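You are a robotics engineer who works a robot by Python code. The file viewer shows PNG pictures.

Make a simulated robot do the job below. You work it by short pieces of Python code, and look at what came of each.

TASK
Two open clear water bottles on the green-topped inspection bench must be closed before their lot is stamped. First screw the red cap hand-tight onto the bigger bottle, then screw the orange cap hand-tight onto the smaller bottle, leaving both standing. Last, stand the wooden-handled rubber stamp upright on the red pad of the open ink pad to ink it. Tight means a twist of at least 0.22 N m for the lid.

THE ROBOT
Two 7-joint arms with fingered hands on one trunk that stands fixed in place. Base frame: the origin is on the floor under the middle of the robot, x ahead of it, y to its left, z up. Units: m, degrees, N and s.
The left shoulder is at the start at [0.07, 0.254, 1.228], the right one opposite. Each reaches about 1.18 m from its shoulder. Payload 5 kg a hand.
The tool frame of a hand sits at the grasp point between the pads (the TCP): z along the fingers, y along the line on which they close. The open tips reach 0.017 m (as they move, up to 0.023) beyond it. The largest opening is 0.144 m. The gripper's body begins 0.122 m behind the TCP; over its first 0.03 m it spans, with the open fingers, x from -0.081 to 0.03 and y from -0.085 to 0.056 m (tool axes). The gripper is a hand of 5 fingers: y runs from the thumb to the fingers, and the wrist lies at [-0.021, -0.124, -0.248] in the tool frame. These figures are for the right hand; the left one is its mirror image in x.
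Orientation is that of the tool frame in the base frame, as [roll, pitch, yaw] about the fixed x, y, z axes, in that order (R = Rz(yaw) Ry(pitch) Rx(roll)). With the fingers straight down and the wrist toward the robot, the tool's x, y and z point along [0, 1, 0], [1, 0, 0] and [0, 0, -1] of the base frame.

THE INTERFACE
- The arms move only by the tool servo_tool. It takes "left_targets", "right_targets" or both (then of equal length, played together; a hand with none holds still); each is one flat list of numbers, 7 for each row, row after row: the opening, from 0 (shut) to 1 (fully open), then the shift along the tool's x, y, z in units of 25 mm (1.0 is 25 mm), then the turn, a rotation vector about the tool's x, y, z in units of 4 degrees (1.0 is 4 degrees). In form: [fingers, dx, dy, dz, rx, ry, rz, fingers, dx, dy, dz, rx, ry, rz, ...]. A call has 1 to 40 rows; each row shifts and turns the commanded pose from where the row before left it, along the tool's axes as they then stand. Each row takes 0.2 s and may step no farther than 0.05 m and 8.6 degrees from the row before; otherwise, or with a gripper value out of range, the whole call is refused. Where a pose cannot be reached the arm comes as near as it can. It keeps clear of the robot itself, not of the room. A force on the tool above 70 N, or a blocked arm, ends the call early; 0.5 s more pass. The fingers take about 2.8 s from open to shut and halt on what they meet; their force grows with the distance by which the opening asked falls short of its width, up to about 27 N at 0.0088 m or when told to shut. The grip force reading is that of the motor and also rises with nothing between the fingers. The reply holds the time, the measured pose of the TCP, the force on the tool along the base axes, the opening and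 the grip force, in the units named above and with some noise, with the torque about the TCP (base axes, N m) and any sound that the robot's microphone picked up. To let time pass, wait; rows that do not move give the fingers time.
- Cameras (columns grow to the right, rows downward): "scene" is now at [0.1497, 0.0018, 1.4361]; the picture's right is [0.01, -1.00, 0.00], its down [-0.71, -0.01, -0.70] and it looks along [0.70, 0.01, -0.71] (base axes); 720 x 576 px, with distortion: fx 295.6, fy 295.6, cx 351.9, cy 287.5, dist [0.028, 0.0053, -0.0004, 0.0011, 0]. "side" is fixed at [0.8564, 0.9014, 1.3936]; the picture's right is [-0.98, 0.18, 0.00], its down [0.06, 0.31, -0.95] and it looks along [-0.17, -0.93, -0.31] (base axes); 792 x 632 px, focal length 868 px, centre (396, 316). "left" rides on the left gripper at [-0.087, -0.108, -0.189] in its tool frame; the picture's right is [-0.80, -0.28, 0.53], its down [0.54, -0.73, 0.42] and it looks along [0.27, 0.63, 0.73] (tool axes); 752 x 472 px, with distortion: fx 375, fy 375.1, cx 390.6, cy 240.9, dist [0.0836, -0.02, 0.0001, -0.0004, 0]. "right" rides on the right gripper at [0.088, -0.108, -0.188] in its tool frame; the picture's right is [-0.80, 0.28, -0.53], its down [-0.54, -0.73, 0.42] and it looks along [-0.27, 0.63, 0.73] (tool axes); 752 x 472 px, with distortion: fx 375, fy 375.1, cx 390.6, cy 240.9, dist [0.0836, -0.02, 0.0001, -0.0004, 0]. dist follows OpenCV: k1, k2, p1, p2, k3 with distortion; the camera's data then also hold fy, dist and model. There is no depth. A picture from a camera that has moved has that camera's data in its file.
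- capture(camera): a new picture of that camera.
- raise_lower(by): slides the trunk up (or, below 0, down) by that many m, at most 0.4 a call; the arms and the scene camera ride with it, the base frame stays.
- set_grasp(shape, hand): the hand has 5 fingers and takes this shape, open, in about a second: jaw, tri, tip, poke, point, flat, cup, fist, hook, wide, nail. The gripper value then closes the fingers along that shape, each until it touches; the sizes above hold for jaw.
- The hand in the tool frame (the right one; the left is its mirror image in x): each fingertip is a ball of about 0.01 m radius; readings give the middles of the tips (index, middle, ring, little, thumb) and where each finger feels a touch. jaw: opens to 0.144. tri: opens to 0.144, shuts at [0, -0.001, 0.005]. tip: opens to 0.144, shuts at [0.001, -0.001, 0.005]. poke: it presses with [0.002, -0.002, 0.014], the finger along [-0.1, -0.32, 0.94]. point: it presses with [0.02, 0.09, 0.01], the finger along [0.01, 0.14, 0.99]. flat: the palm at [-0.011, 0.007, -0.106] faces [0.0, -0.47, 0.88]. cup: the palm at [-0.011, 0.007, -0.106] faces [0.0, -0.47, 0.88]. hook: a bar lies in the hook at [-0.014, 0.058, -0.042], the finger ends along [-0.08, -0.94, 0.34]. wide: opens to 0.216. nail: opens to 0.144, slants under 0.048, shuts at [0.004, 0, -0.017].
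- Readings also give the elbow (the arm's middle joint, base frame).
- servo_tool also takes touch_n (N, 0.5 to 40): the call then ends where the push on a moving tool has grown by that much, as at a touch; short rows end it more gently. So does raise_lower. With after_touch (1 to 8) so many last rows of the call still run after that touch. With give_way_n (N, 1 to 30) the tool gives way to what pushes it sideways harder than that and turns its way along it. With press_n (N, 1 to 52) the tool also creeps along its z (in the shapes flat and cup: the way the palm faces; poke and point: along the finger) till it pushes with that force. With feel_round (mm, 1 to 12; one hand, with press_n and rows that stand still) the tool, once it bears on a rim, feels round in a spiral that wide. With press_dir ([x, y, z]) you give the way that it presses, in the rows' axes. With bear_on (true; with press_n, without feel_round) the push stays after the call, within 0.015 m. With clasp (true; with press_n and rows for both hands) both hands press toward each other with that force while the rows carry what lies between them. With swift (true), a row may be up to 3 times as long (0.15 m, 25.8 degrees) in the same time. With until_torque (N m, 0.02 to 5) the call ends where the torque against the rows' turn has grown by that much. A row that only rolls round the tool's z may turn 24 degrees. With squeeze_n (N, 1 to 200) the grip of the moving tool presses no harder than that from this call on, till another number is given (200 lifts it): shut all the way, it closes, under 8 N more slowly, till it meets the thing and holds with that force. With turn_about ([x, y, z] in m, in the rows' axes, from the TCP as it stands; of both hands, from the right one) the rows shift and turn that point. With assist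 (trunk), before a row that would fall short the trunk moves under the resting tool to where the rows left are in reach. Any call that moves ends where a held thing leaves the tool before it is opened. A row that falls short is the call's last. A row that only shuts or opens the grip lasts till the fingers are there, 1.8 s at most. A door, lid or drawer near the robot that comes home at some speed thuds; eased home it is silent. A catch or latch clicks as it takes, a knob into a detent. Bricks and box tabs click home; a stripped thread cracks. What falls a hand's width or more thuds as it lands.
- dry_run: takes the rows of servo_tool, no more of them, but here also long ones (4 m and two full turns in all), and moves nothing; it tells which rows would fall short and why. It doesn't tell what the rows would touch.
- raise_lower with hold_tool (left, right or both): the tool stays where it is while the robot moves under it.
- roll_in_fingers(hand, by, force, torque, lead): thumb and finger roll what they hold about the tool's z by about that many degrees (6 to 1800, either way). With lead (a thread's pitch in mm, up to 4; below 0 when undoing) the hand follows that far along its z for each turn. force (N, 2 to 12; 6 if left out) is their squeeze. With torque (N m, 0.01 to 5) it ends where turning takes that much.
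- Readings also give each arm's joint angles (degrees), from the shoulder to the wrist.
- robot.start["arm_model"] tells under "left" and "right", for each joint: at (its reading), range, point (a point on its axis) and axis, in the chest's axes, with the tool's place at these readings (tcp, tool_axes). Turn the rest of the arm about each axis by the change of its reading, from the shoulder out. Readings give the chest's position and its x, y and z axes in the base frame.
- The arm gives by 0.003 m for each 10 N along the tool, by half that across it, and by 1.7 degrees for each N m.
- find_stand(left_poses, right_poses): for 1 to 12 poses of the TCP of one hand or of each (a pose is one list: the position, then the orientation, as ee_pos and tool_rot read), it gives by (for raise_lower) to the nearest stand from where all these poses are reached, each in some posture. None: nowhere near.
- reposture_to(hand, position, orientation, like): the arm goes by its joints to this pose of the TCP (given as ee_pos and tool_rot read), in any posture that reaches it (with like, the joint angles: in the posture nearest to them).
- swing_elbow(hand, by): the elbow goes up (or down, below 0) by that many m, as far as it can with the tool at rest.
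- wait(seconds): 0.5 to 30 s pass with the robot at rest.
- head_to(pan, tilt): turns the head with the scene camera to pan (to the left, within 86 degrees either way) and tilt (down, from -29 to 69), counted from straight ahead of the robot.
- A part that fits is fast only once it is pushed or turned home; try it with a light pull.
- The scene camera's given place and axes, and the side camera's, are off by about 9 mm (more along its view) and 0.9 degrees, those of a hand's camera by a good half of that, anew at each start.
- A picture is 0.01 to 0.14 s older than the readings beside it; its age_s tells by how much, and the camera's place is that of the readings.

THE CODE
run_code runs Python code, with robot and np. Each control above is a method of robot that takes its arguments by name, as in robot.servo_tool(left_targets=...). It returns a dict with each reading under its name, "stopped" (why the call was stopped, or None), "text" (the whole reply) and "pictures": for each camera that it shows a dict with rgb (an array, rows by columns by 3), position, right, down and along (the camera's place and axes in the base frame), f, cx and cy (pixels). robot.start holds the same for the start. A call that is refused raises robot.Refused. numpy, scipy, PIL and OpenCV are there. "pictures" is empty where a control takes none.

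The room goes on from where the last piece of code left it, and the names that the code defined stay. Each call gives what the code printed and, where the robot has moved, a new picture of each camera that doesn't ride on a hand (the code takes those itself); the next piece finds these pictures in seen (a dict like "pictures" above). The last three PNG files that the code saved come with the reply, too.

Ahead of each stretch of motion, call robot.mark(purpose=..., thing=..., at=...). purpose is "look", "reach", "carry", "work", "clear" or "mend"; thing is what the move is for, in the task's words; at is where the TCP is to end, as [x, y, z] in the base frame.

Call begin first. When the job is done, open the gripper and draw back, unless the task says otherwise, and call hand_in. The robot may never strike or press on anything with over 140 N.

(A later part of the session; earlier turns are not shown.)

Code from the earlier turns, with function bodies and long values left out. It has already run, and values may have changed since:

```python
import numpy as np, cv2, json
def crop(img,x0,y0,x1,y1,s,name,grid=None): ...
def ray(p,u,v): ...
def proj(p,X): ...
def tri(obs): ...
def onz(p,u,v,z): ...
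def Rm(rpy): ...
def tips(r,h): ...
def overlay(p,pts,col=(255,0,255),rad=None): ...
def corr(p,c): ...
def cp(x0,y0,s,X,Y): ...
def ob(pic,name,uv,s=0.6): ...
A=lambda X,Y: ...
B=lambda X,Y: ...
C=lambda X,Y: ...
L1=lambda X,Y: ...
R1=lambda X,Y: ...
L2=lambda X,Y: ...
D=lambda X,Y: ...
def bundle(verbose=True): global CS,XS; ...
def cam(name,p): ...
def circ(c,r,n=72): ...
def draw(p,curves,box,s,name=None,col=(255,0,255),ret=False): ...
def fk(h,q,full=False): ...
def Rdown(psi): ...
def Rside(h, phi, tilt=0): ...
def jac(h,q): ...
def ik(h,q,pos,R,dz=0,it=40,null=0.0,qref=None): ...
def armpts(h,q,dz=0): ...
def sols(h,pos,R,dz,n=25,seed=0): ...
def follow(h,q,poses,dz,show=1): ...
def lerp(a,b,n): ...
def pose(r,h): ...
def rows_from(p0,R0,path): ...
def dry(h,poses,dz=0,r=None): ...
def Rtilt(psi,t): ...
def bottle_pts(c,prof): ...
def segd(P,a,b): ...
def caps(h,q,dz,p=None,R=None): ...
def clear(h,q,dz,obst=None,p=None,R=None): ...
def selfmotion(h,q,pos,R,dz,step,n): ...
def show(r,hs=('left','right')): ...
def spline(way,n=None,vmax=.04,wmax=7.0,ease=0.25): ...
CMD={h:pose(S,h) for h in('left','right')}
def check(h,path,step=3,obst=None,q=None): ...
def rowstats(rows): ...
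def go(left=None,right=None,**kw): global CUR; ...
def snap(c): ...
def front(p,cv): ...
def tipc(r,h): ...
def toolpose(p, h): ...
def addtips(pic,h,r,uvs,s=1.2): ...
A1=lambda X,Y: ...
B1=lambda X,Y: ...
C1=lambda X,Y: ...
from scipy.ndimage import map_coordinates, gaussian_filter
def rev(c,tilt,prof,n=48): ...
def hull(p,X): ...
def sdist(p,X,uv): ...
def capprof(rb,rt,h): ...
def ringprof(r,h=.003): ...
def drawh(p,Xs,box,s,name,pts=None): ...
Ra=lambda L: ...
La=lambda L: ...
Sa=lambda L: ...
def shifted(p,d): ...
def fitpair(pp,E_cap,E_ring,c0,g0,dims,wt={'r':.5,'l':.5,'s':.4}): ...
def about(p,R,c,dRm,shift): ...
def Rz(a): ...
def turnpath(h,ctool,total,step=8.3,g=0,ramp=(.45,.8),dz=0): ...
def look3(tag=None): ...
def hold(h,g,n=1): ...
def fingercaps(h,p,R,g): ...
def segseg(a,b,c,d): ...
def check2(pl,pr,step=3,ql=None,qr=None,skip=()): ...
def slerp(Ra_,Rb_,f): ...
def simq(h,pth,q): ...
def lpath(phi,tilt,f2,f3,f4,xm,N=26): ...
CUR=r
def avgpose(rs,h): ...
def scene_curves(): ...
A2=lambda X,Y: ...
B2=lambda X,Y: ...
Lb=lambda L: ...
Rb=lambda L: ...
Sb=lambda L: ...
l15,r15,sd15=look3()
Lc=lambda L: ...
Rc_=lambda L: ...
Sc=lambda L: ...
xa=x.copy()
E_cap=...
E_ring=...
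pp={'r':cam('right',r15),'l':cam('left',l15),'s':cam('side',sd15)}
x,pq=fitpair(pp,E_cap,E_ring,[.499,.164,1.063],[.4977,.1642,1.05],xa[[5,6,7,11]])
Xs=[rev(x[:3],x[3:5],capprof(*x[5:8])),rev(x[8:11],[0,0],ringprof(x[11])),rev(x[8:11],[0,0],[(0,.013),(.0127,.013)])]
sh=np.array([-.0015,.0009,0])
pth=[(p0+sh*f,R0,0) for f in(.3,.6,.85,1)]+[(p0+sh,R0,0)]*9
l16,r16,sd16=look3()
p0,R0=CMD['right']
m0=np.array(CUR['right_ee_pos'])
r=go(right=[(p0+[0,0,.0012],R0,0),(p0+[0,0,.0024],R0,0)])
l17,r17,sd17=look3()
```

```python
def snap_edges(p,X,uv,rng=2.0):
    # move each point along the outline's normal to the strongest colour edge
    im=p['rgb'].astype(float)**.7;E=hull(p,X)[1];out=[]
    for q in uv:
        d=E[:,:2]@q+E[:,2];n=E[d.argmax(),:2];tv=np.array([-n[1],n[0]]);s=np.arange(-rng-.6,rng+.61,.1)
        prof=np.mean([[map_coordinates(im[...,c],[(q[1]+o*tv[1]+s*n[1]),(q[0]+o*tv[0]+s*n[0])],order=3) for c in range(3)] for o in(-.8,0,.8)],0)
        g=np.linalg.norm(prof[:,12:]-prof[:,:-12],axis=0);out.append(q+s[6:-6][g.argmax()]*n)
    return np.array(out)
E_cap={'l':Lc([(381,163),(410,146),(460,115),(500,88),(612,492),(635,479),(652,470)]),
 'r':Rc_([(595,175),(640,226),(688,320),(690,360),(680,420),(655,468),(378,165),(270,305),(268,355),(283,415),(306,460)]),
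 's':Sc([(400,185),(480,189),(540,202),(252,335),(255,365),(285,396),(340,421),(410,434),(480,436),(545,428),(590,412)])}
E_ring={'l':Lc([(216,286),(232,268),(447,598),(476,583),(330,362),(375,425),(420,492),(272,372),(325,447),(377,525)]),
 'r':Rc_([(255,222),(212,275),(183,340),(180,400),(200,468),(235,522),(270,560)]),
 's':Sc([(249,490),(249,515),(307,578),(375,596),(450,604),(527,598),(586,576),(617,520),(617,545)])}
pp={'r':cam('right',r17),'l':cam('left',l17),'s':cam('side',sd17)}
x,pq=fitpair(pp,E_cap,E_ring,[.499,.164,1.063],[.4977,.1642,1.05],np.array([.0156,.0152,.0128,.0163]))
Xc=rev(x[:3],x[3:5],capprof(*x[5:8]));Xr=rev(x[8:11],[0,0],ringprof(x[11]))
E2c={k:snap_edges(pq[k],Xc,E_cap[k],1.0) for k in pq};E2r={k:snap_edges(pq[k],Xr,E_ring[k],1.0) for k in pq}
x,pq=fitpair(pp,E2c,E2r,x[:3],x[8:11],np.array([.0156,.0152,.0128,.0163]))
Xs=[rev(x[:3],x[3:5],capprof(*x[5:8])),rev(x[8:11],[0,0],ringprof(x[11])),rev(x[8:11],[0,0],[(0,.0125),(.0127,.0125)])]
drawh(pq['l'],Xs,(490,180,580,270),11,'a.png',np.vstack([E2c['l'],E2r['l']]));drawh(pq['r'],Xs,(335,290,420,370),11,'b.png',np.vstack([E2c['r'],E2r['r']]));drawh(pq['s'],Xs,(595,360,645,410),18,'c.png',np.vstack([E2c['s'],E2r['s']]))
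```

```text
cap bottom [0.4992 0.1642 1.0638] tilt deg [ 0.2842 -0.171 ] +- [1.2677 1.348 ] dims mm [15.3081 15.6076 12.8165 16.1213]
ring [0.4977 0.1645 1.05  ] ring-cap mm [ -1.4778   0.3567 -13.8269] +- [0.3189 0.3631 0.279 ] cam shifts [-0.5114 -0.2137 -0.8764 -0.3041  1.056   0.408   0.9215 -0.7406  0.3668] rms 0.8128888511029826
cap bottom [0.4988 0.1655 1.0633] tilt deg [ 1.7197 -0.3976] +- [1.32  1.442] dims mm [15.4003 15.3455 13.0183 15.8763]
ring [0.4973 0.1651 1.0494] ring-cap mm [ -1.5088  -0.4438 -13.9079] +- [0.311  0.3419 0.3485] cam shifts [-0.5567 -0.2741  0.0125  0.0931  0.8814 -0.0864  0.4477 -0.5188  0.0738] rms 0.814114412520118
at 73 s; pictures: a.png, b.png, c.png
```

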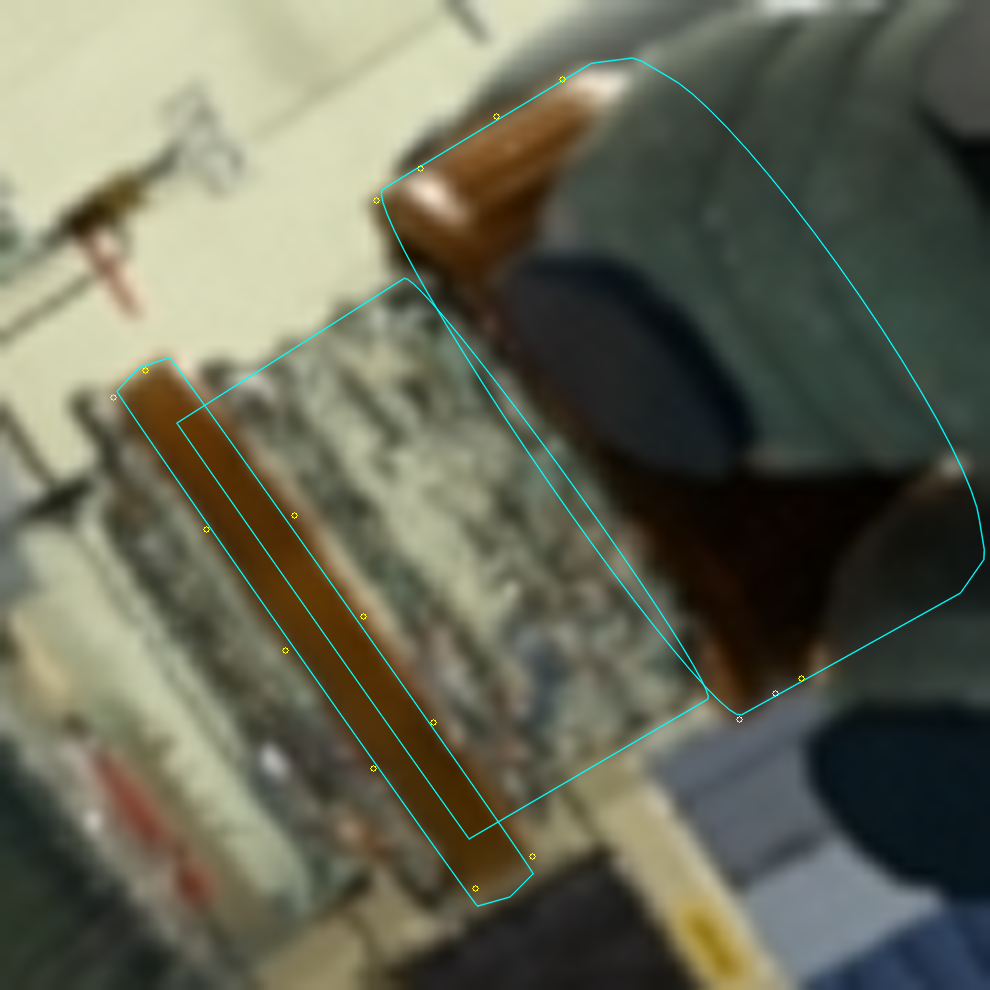

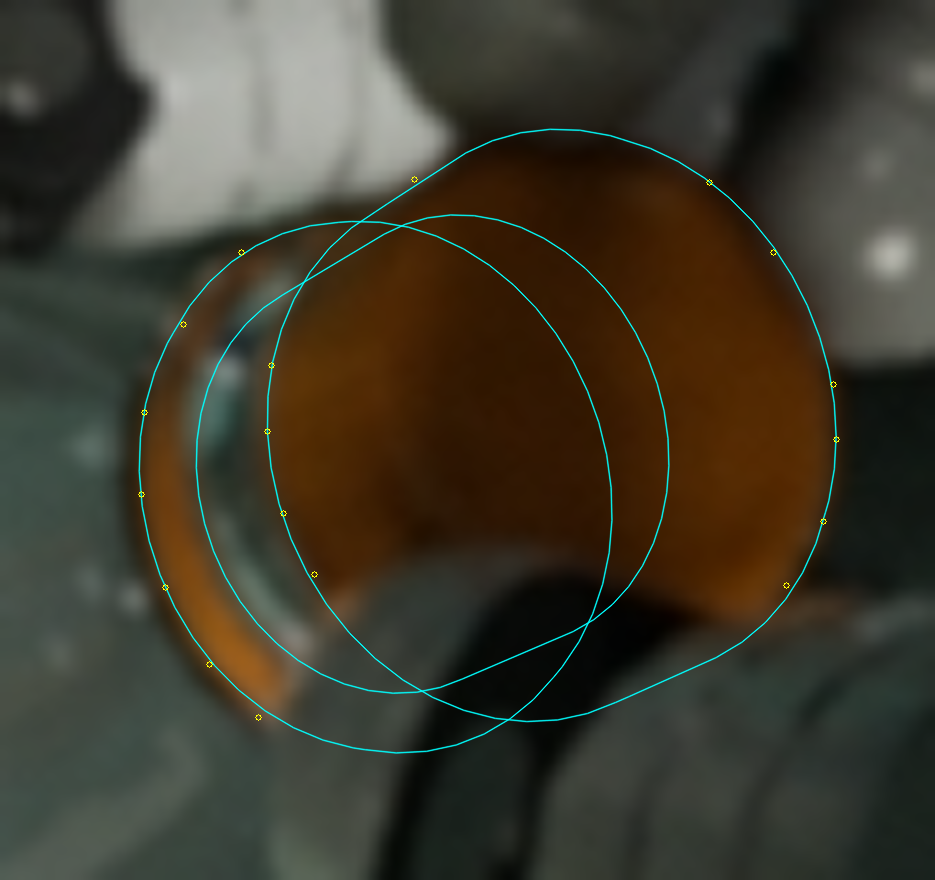

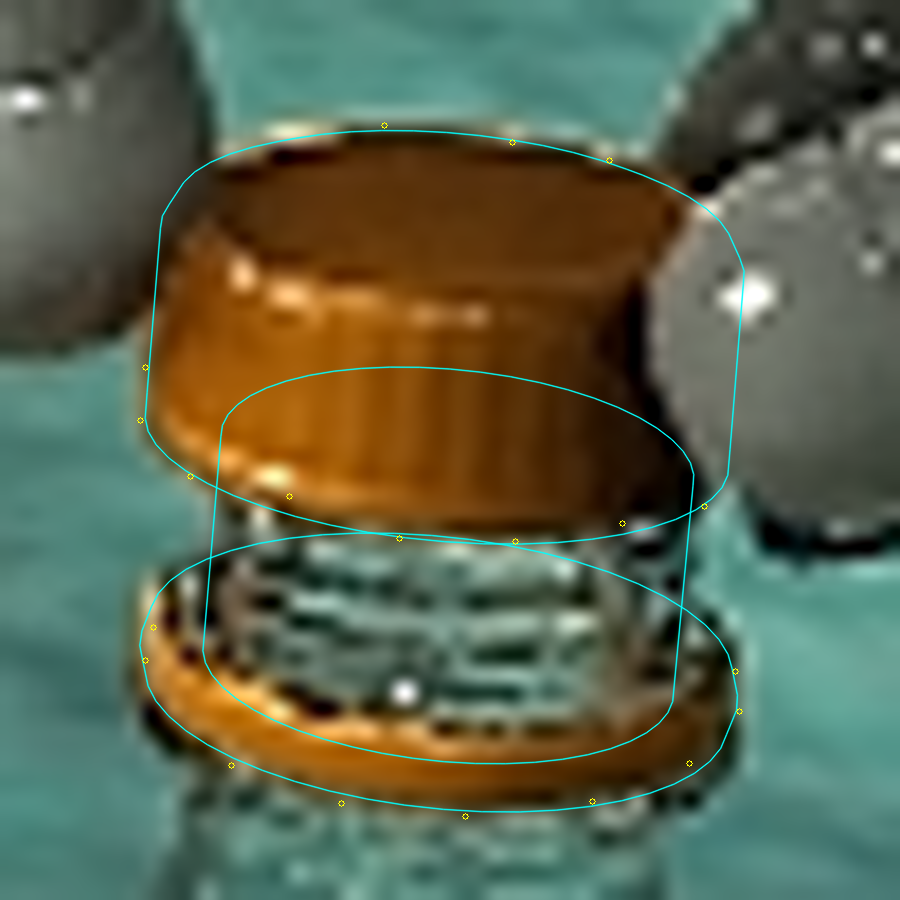

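```python
p0,R0=CMD['right'];m0=np.array(CUR['right_ee_pos'])
robot.mark(purpose='carry',thing='orange cap',at=[float(v) for v in p0+[-.0014,.0001,-.009]])
r=go(right=[(p0+[-.0007,0,.0003],R0,0),(p0+[-.0014,.0001,.0003],R0,0)]);print('moved',(np.array(r['right_ee_pos'])-m0)*1000,r['right_ft_force'])
l18,r18,sd18=look3()
def track(a,b,box):
    x0,y0,x1,y1=box;up=8
    A_=cv2.resize(a['rgb'][y0:y1,x0:x1],None,fx=up,fy=up,interpolation=cv2.INTER_CUBIC);B_=cv2.resize(b['rgb'][y0-8:y1+8,x0-8:x1+8],None,fx=up,fy=up,interpolation=cv2.INTER_CUBIC)
    m=cv2.matchTemplate(B_,A_,cv2.TM_CCOEFF_NORMED);_,v,_,l=cv2.minMaxLoc(m);return np.array(l)/up-8,round(v,2)
print('side cap',track(sd17,sd18,(598,364,640,388)),'ring',track(sd17,sd18,(600,396,638,406)))
print('left cap',track(l17,l18,(524,184,560,204)),track(l17,l18,(552,222,592,262)),'ring',track(l17,l18,(497,208,530,250)))
crop(l18['rgb'],470,175,610,285,7,'a.png',10)
crop(sd18['rgb'],580,350,655,425,11,'c.png',10)
```

```text
right meas-cmd mm [1.7 1.7 0.1] deg [0. 0. 0.]
moved [-1.1  1.3  2. ] [0.3, -0.2, 0.5]
side cap (array([ 1.75, -1.  ]), 0.96) ring (array([0.125, 0.   ]), 0.86)
left cap (array([ 2.875, -0.5  ]), 0.99) (array([ 3.25 , -0.125]), 0.95) ring (array([0.   , 0.125]), 0.98)
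at 74 s; pictures: scene, side, a.png, c.png
```

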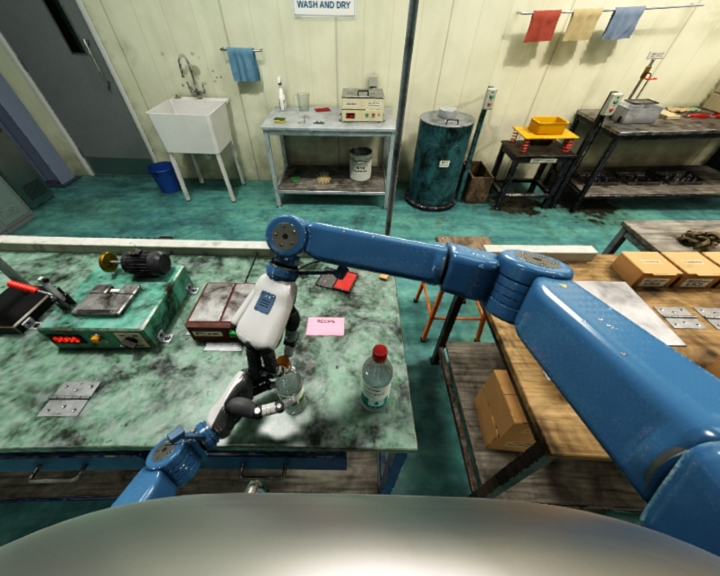

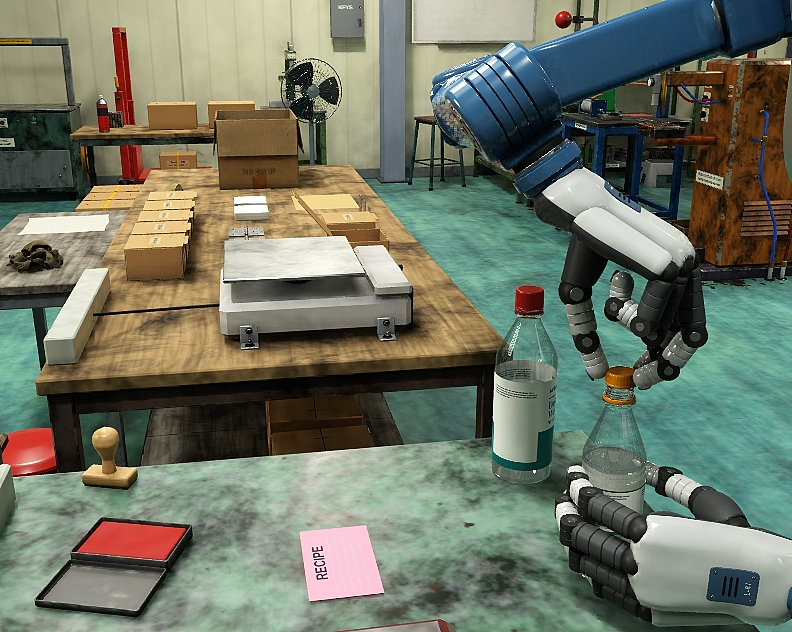

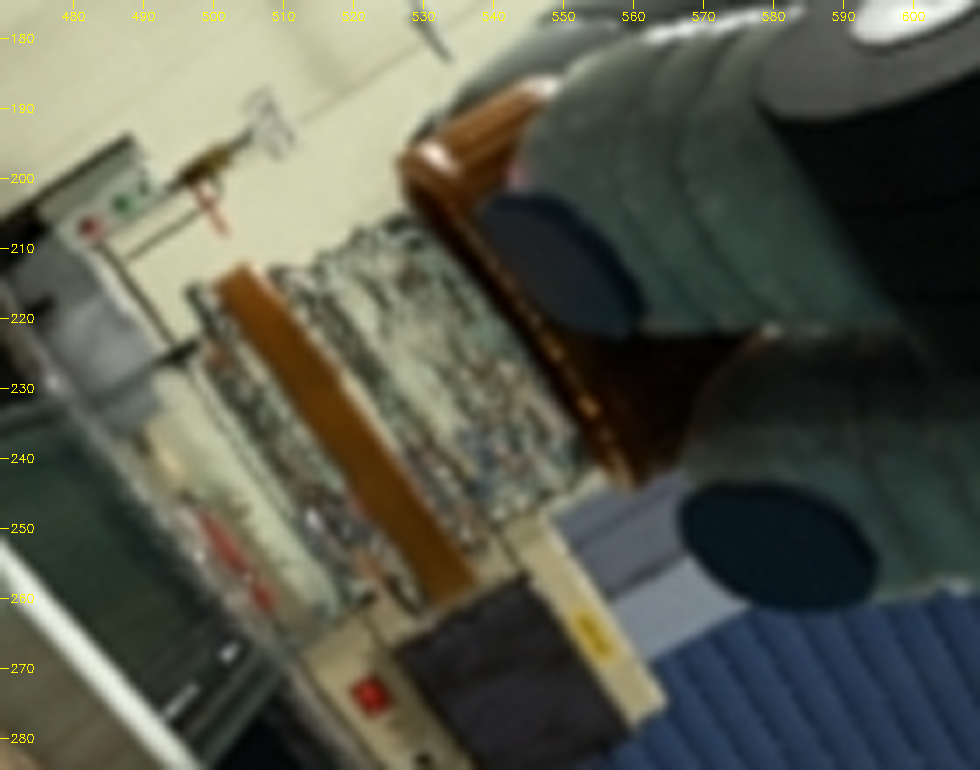

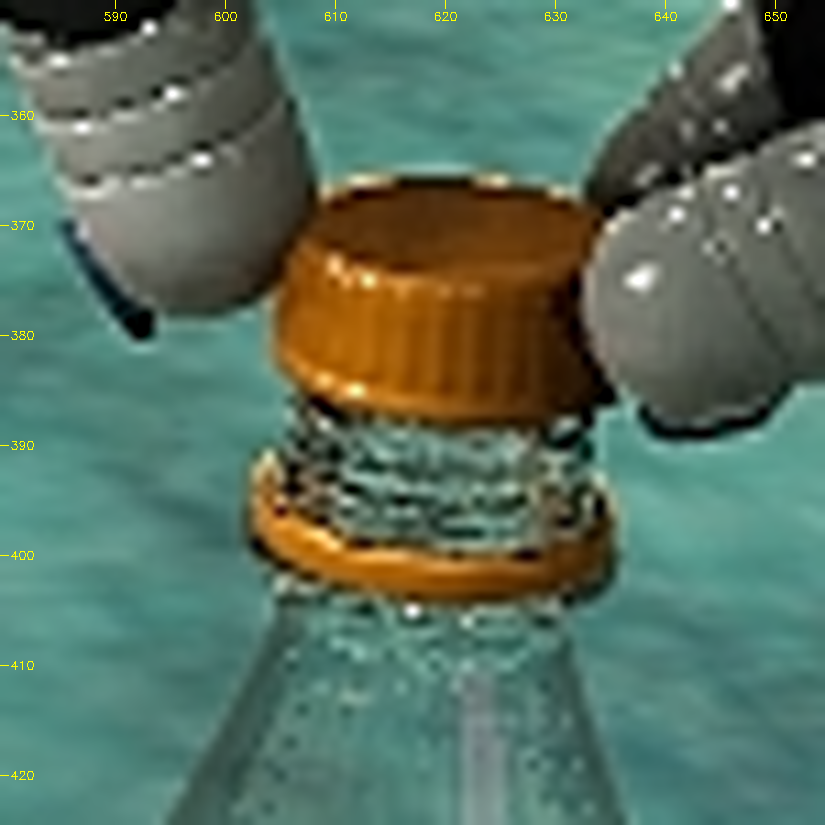

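```python
p0,R0=CMD['right'];m0=np.array(CUR['right_ee_pos'])
pth=[(p0+[0,0,-z],R0,0) for z in np.arange(.0015,.0155,.0015)]
r=go(right=pth,touch_n=3.5);show(r,['right']);print('moved',(np.array(r['right_ee_pos'])-m0)*1000)
l19,r19,sd19=look3()
crop(l19['rgb'],470,175,610,285,7,'a.png',10)
crop(r19['rgb'],325,285,425,385,8,'b.png',10)
crop(sd19['rgb'],580,350,655,425,11,'c.png',10)
```

```text
right meas-cmd mm [ 0.3  2.8 14.2] deg [0. 0. 0.]
t 74.9 stopped stopped in row 4 (right hand): the force on the tool changed by as much as was asked; the commanded pose now lies on the row's line, as far along as the tool got chest [0.0059, 0.0026, 1.4482]
   right_ee_pos [0.4948, 0.1659, 1.0808]
   right_tool_rot [180.0, 0.4, -115.3]
   right_ft_force [0.6, 0.7, 1.8]
   right_moment [-0.02, -0.01, 0.01]
   right_gripper_width 0.0233
   right_finger_force 8.9
   right_shape tri
   right_fingertips [[0.0117, 0.0184, 0.0053], [-0.0115, 0.0199, 0.0051], [-0.036, -0.0074, -0.0929], [-0.0538, -0.0082, -0.1004], [-0.0017, -0.0232, 0.0036]]
   right_touch [[0.0074, 0.0132, 0.0063], [-0.0076, 0.0126, 0.0047], None, None, [-0.0011, -0.0156, 0.0048]]
   right_joint angles [70.7, 9.1, -81.6, 92.8, 106.2, -84.6, -73.4]
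   right_elbow [0.5111, -0.2939, 1.2964]
   right joints allow a turn about the tool's z of [210.0, -120.0]
  * stopped in row 4 (right hand) the force on the tool changed by as much as was asked; the commanded pose now lies on the row's line, as far along as the tool got
moved [-1.4  1.1 -0.9]
at 75 s; pictures: scene, side, a.png, b.png, c.png
```

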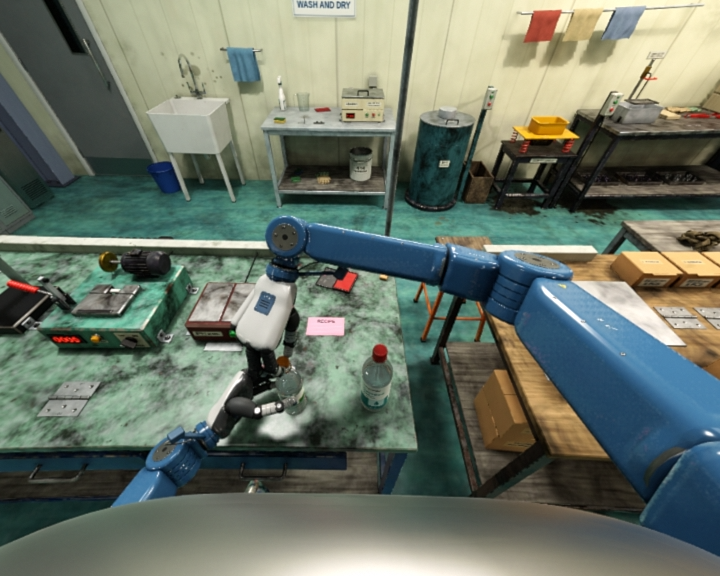

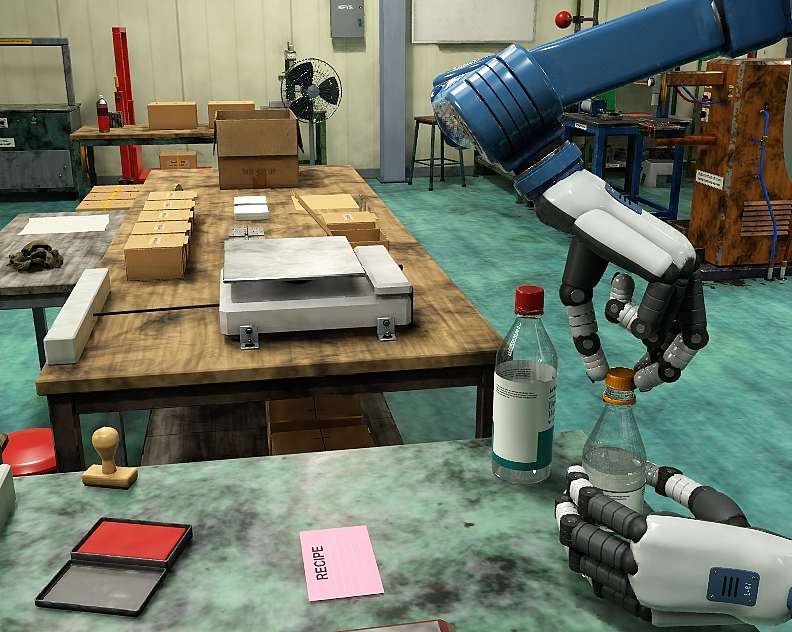

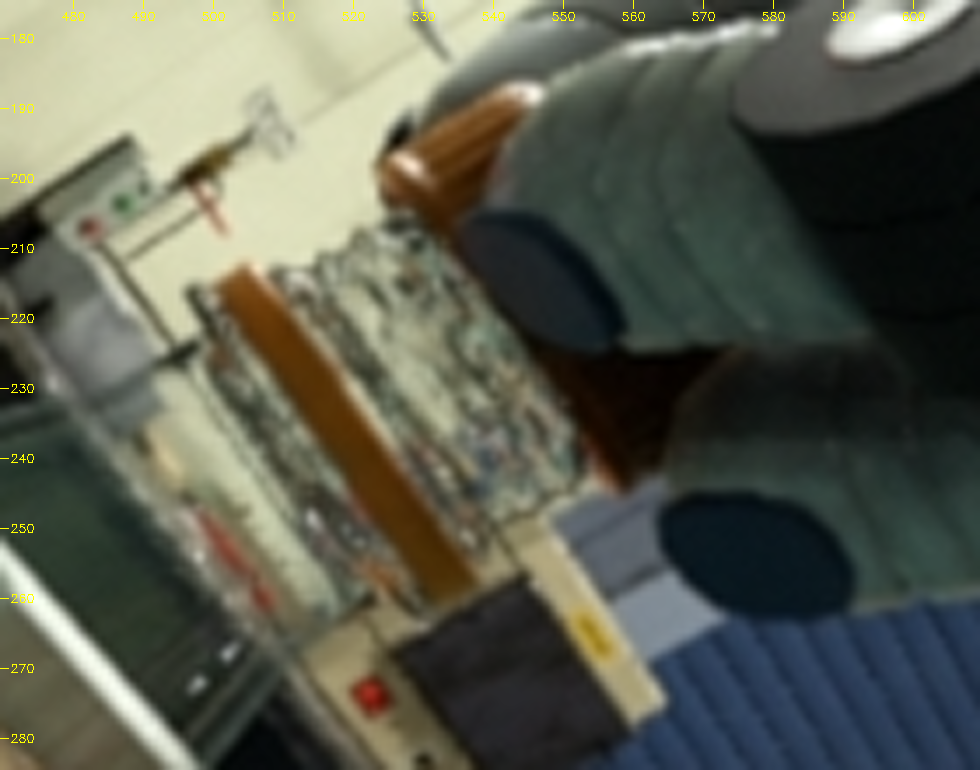

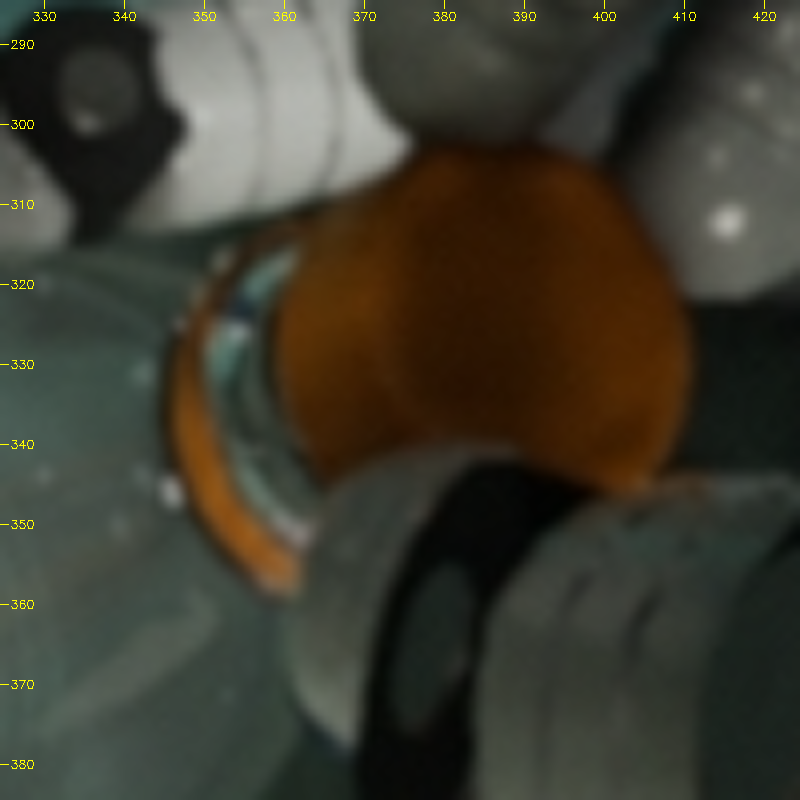

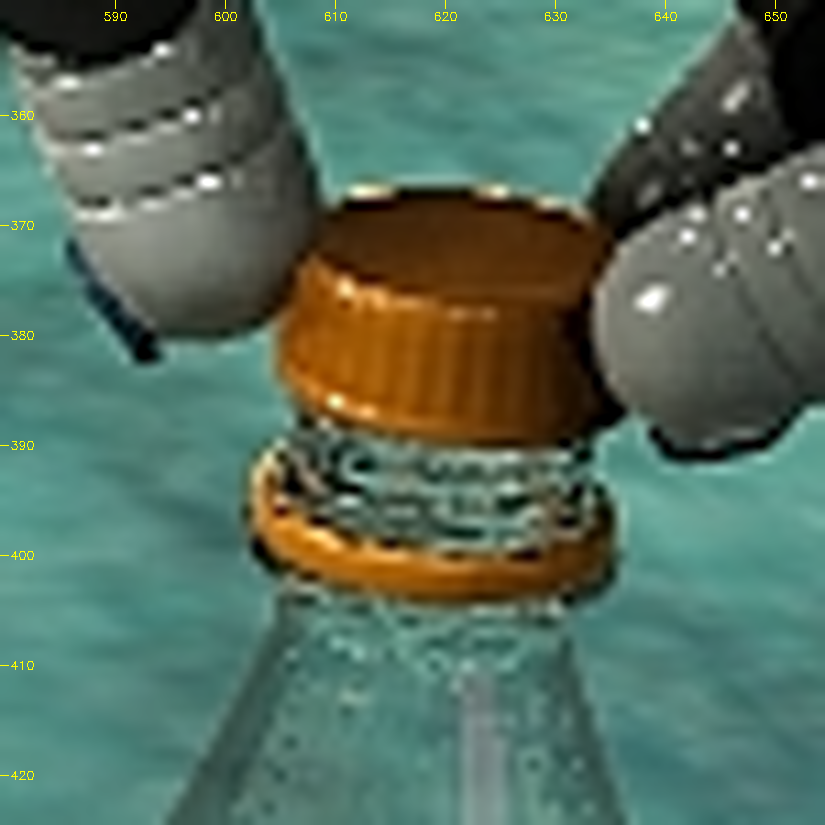

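```python
E_cap={'l':Lc([(379,166),(410,148),(460,112),(500,87),(625,494),(645,484),(662,474)]),
 'r':Rc_([(600,178),(645,230),(690,320),(695,365),(685,425),(660,470),(380,178),(278,310),(275,360),(290,420),(315,465)]),
 's':Sc([(420,186),(500,191),(560,205),(277,335),(279,365),(305,402),(360,430),(430,445),(500,448),(565,440),(610,425),(627,408)])}
E_ring={'l':Lc([(216,286),(232,268),(447,598),(476,583),(330,362),(375,425),(420,492),(272,372),(325,447),(377,525)]),
 'r':Rc_([(255,238),(207,290),(176,355),(171,420),(190,490),(228,545),(275,588)]),
 's':Sc([(249,490),(249,515),(307,578),(375,596),(450,604),(527,598),(586,576),(617,520),(617,545)])}
pp={'r':cam('right',r19),'l':cam('left',l19),'s':cam('side',sd19)}
x,pq=fitpair(pp,E_cap,E_ring,[.497,.165,1.063],[.4977,.1642,1.05],np.array([.0155,.0152,.0128,.0162]))
for ks in('ls','rs','rl'):
    print(ks);fitpair({k:pp[k] for k in ks},E_cap,E_ring,x[:3],x[8:11],np.array([.0155,.0152,.0128,.0162]))
Xs=[rev(x[:3],x[3:5],capprof(*x[5:8])),rev(x[8:11],[0,0],ringprof(x[11])),rev(x[8:11],[0,0],[(0,.0125),(.0127,.0125)])]
drawh(pq['l'],Xs,(490,180,580,270),11,'a.png',np.vstack([E_cap['l'],E_ring['l']]));drawh(pq['r'],Xs,(335,290,420,370),11,'b.png',np.vstack([E_cap['r'],E_ring['r']]));drawh(pq['s'],Xs,(595,360,645,410),18,'c.png',np.vstack([E_cap['s'],E_ring['s']]))
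```

```text
cap bottom [0.4968 0.1658 1.0631] tilt deg [-0.1323  1.0175] +- [1.1266 1.2368] dims mm [15.4144 15.4452 13.0537 16.0669]
ring [0.497  0.1646 1.0493] ring-cap mm [  0.2173  -1.2738 -13.7438] +- [0.27   0.3197 0.2923] cam shifts [-0.6179  0.0312  0.3238  0.1528  0.3497 -0.2576  0.4367 -0.3837 -0.0627] rms 0.7409751733829143
ls
cap bottom [0.4962 0.1662 1.0632] tilt deg [0.1356 1.2141] +- [1.2729 1.2117] dims mm [15.3489 15.4059 13.1498 16.1922]
ring [0.4964 0.1646 1.0495] ring-cap mm [  0.1621  -1.6894 -13.7784] +- [0.3398 0.4884 0.263 ] cam shifts [ 0.1075  0.1268 -0.1193 -0.1075 -0.1268  0.1193] rms 0.7648399838572169
rs
cap bottom [0.4968 0.166  1.0628] tilt deg [-0.0941  0.4949] +- [1.3149 1.4347] dims mm [15.3483 15.5154 13.1064 16.1469]
ring [0.4971 0.1649 1.0491] ring-cap mm [  0.2874  -1.0827 -13.7154] +- [0.2848 0.3711 0.4385] cam shifts [-0.5014  0.1575  0.2415  0.5014 -0.1575 -0.2415] rms 0.5446058188420375
rl
cap bottom [0.4972 0.1655 1.0631] tilt deg [-0.0016 -0.0175] +- [3.2844 3.4432] dims mm [15.4209 15.5243 12.8608 15.9611]
ring [0.4974 0.1639 1.0498] ring-cap mm [  0.1836  -1.5179 -13.2999] +- [0.6348 0.7859 1.496 ] cam shifts [-0.3942 -0.108  -0.1182  0.3546  0.1479  0.0904] rms 0.7811576514426775
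at 75 s; pictures: a.png, b.png, c.png
```

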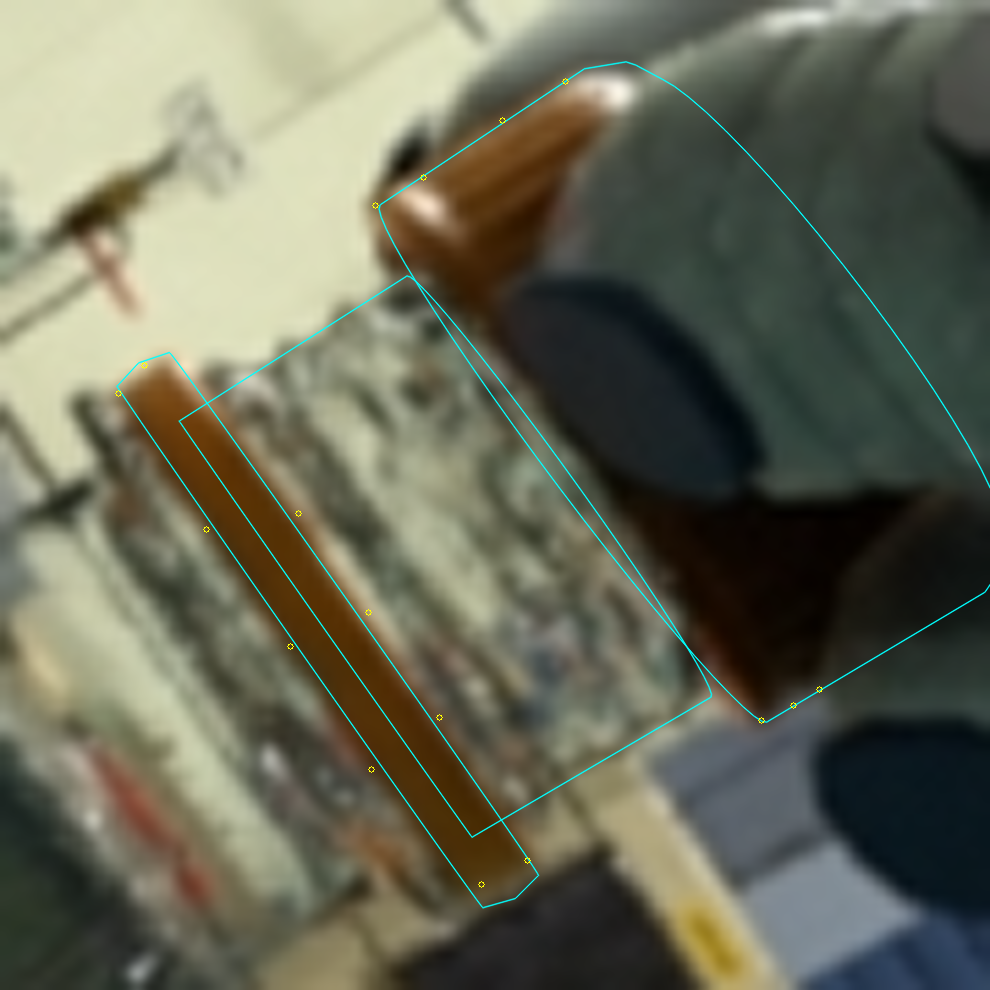

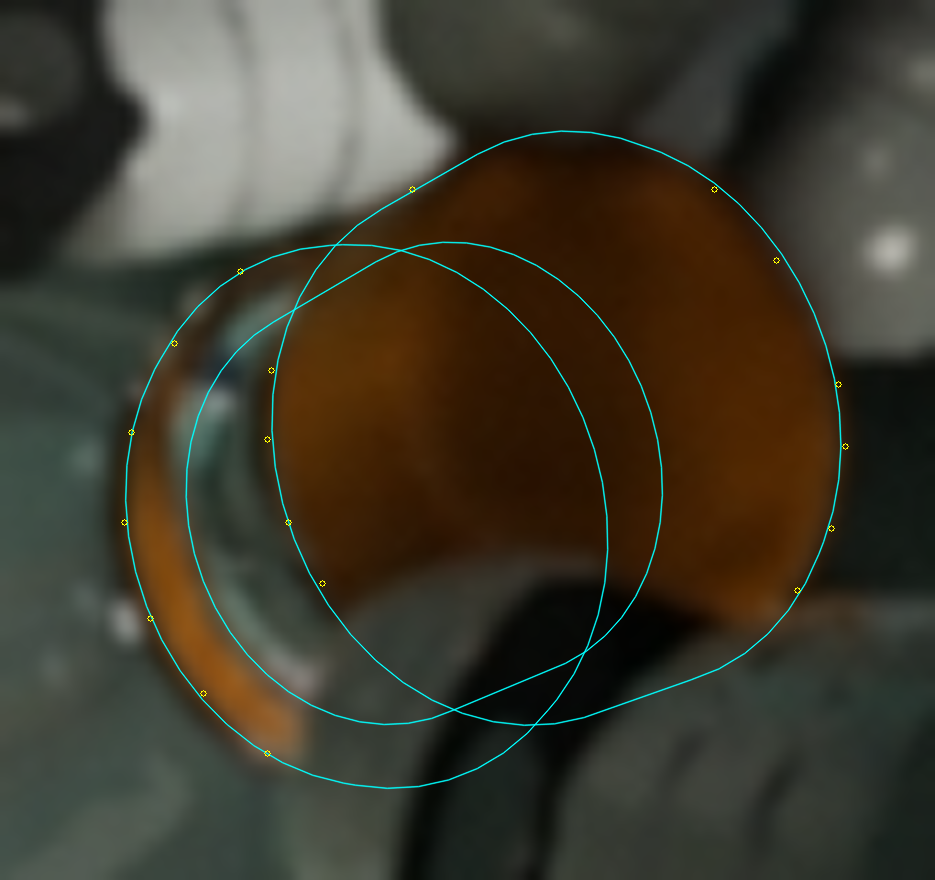

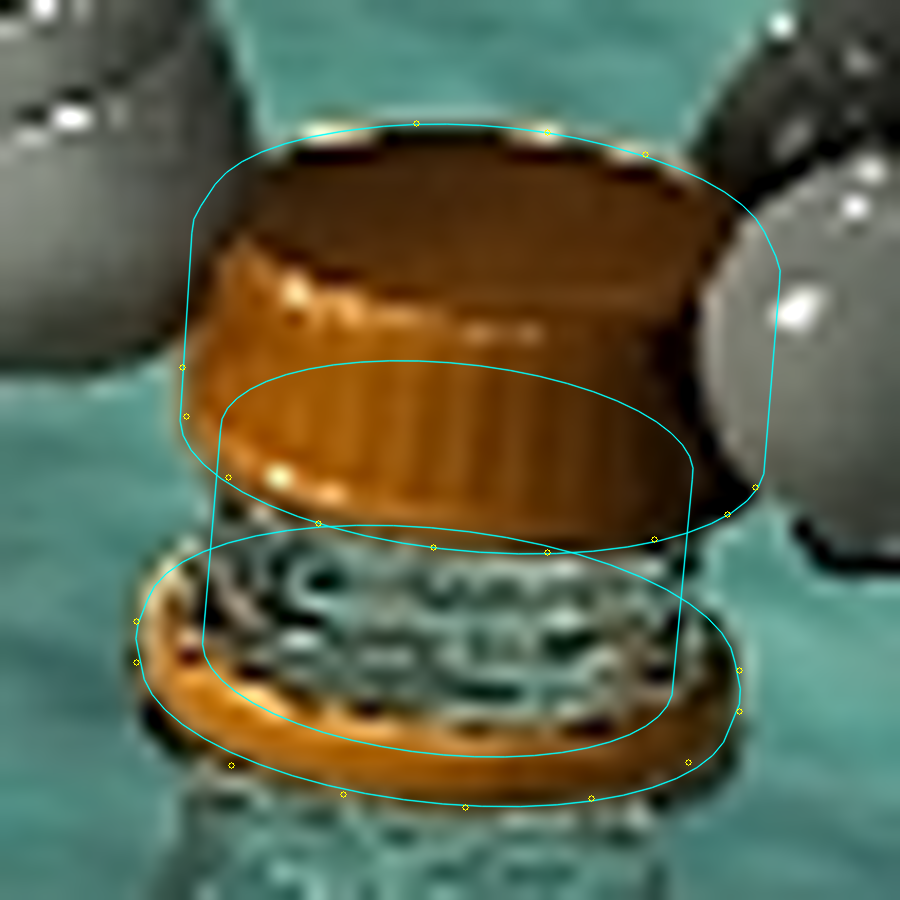

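```python
p0,R0=CMD['right'];m0=np.array(CUR['right_ee_pos'])
sh=np.array([.0004,-.0028,0])
pth=[(p0+sh*f,R0,0) for f in np.linspace(0,1,9)[1:]]+[(p0+sh,R0,0)]*6
robot.mark(purpose='carry',thing='orange cap',at=[float(v) for v in p0+sh+[0,0,-.008]])
r=go(right=pth,press_n=1.8);show(r);print('moved',(np.array(r['right_ee_pos'])-m0)*1000)
l20,r20,sd20=look3()
crop(l20['rgb'],470,175,610,285,7,'a.png',10)
crop(r20['rgb'],325,285,425,385,8,'b.png',10)
crop(sd20['rgb'],580,350,655,425,11,'c.png',10)
```

```text
right meas-cmd mm [-0.3 -0.5 -7.3] deg [0. 0. 0.]
t 77.8 stopped None chest [0.0059, 0.0026, 1.4482]
   left_ee_pos [0.5003, 0.1633, 0.9572]
   left_tool_rot [120.3, 89.8, 40.2]
   left_ft_force [0.2, -0.6, -0.6]
   left_mean force [-0.16, -1.24, 0.4]
   left_moment [0.0, -0.07, 0.02]
   left_gripper_width 0.0541
   left_finger_force 9.7
   left_shape jaw
   left_fingertips [[-0.0087, 0.0349, 0.0061], [0.0166, 0.0361, 0.0046], [0.0377, 0.0353, -0.0006], [0.0604, 0.0325, -0.0169], [-0.0001, -0.0432, 0.0038]]
   left_touch [[-0.0094, 0.0266, 0.0059], [0.0165, 0.0269, 0.0048], [0.038, 0.0265, 0.0002], None, [-0.0005, -0.0345, 0.0036]]
   left_joint angles [-25.5, 27.6, -5.5, 107.9, 131.8, -32.0, -22.8]
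   left_elbow [-0.0793, 0.4667, 1.0576]
   right_ee_pos [0.4949, 0.1626, 1.0735]
   right_tool_rot [180.0, 0.4, -115.3]
   right_ft_force [0.5, 1.4, 2.4]
   right_mean force [0.25, 1.19, 0.62]
   right_moment [-0.01, -0.02, -0.02]
   right_gripper_width 0.0231
   right_finger_force 8.7
   right_shape tri
   right_fingertips [[0.0117, 0.0184, 0.0053], [-0.0115, 0.0199, 0.0051], [-0.036, -0.0074, -0.0929], [-0.0538, -0.0082, -0.1004], [-0.0003, -0.0244, 0.0036]]
   right_touch [[0.0062, 0.0123, 0.0059], [-0.0074, 0.0139, 0.0043], None, None, [-0.0006, -0.0164, 0.0052]]
   right_joint angles [70.2, 9.5, -81.7, 92.9, 105.8, -84.4, -73.9]
   right_elbow [0.5093, -0.2969, 1.2932]
   right joints allow a turn about the tool's z of [210.0, -120.0]
moved [ 0.1 -3.3 -7.3]
at 78 s; pictures: scene, side, a.png, b.png, c.png
```

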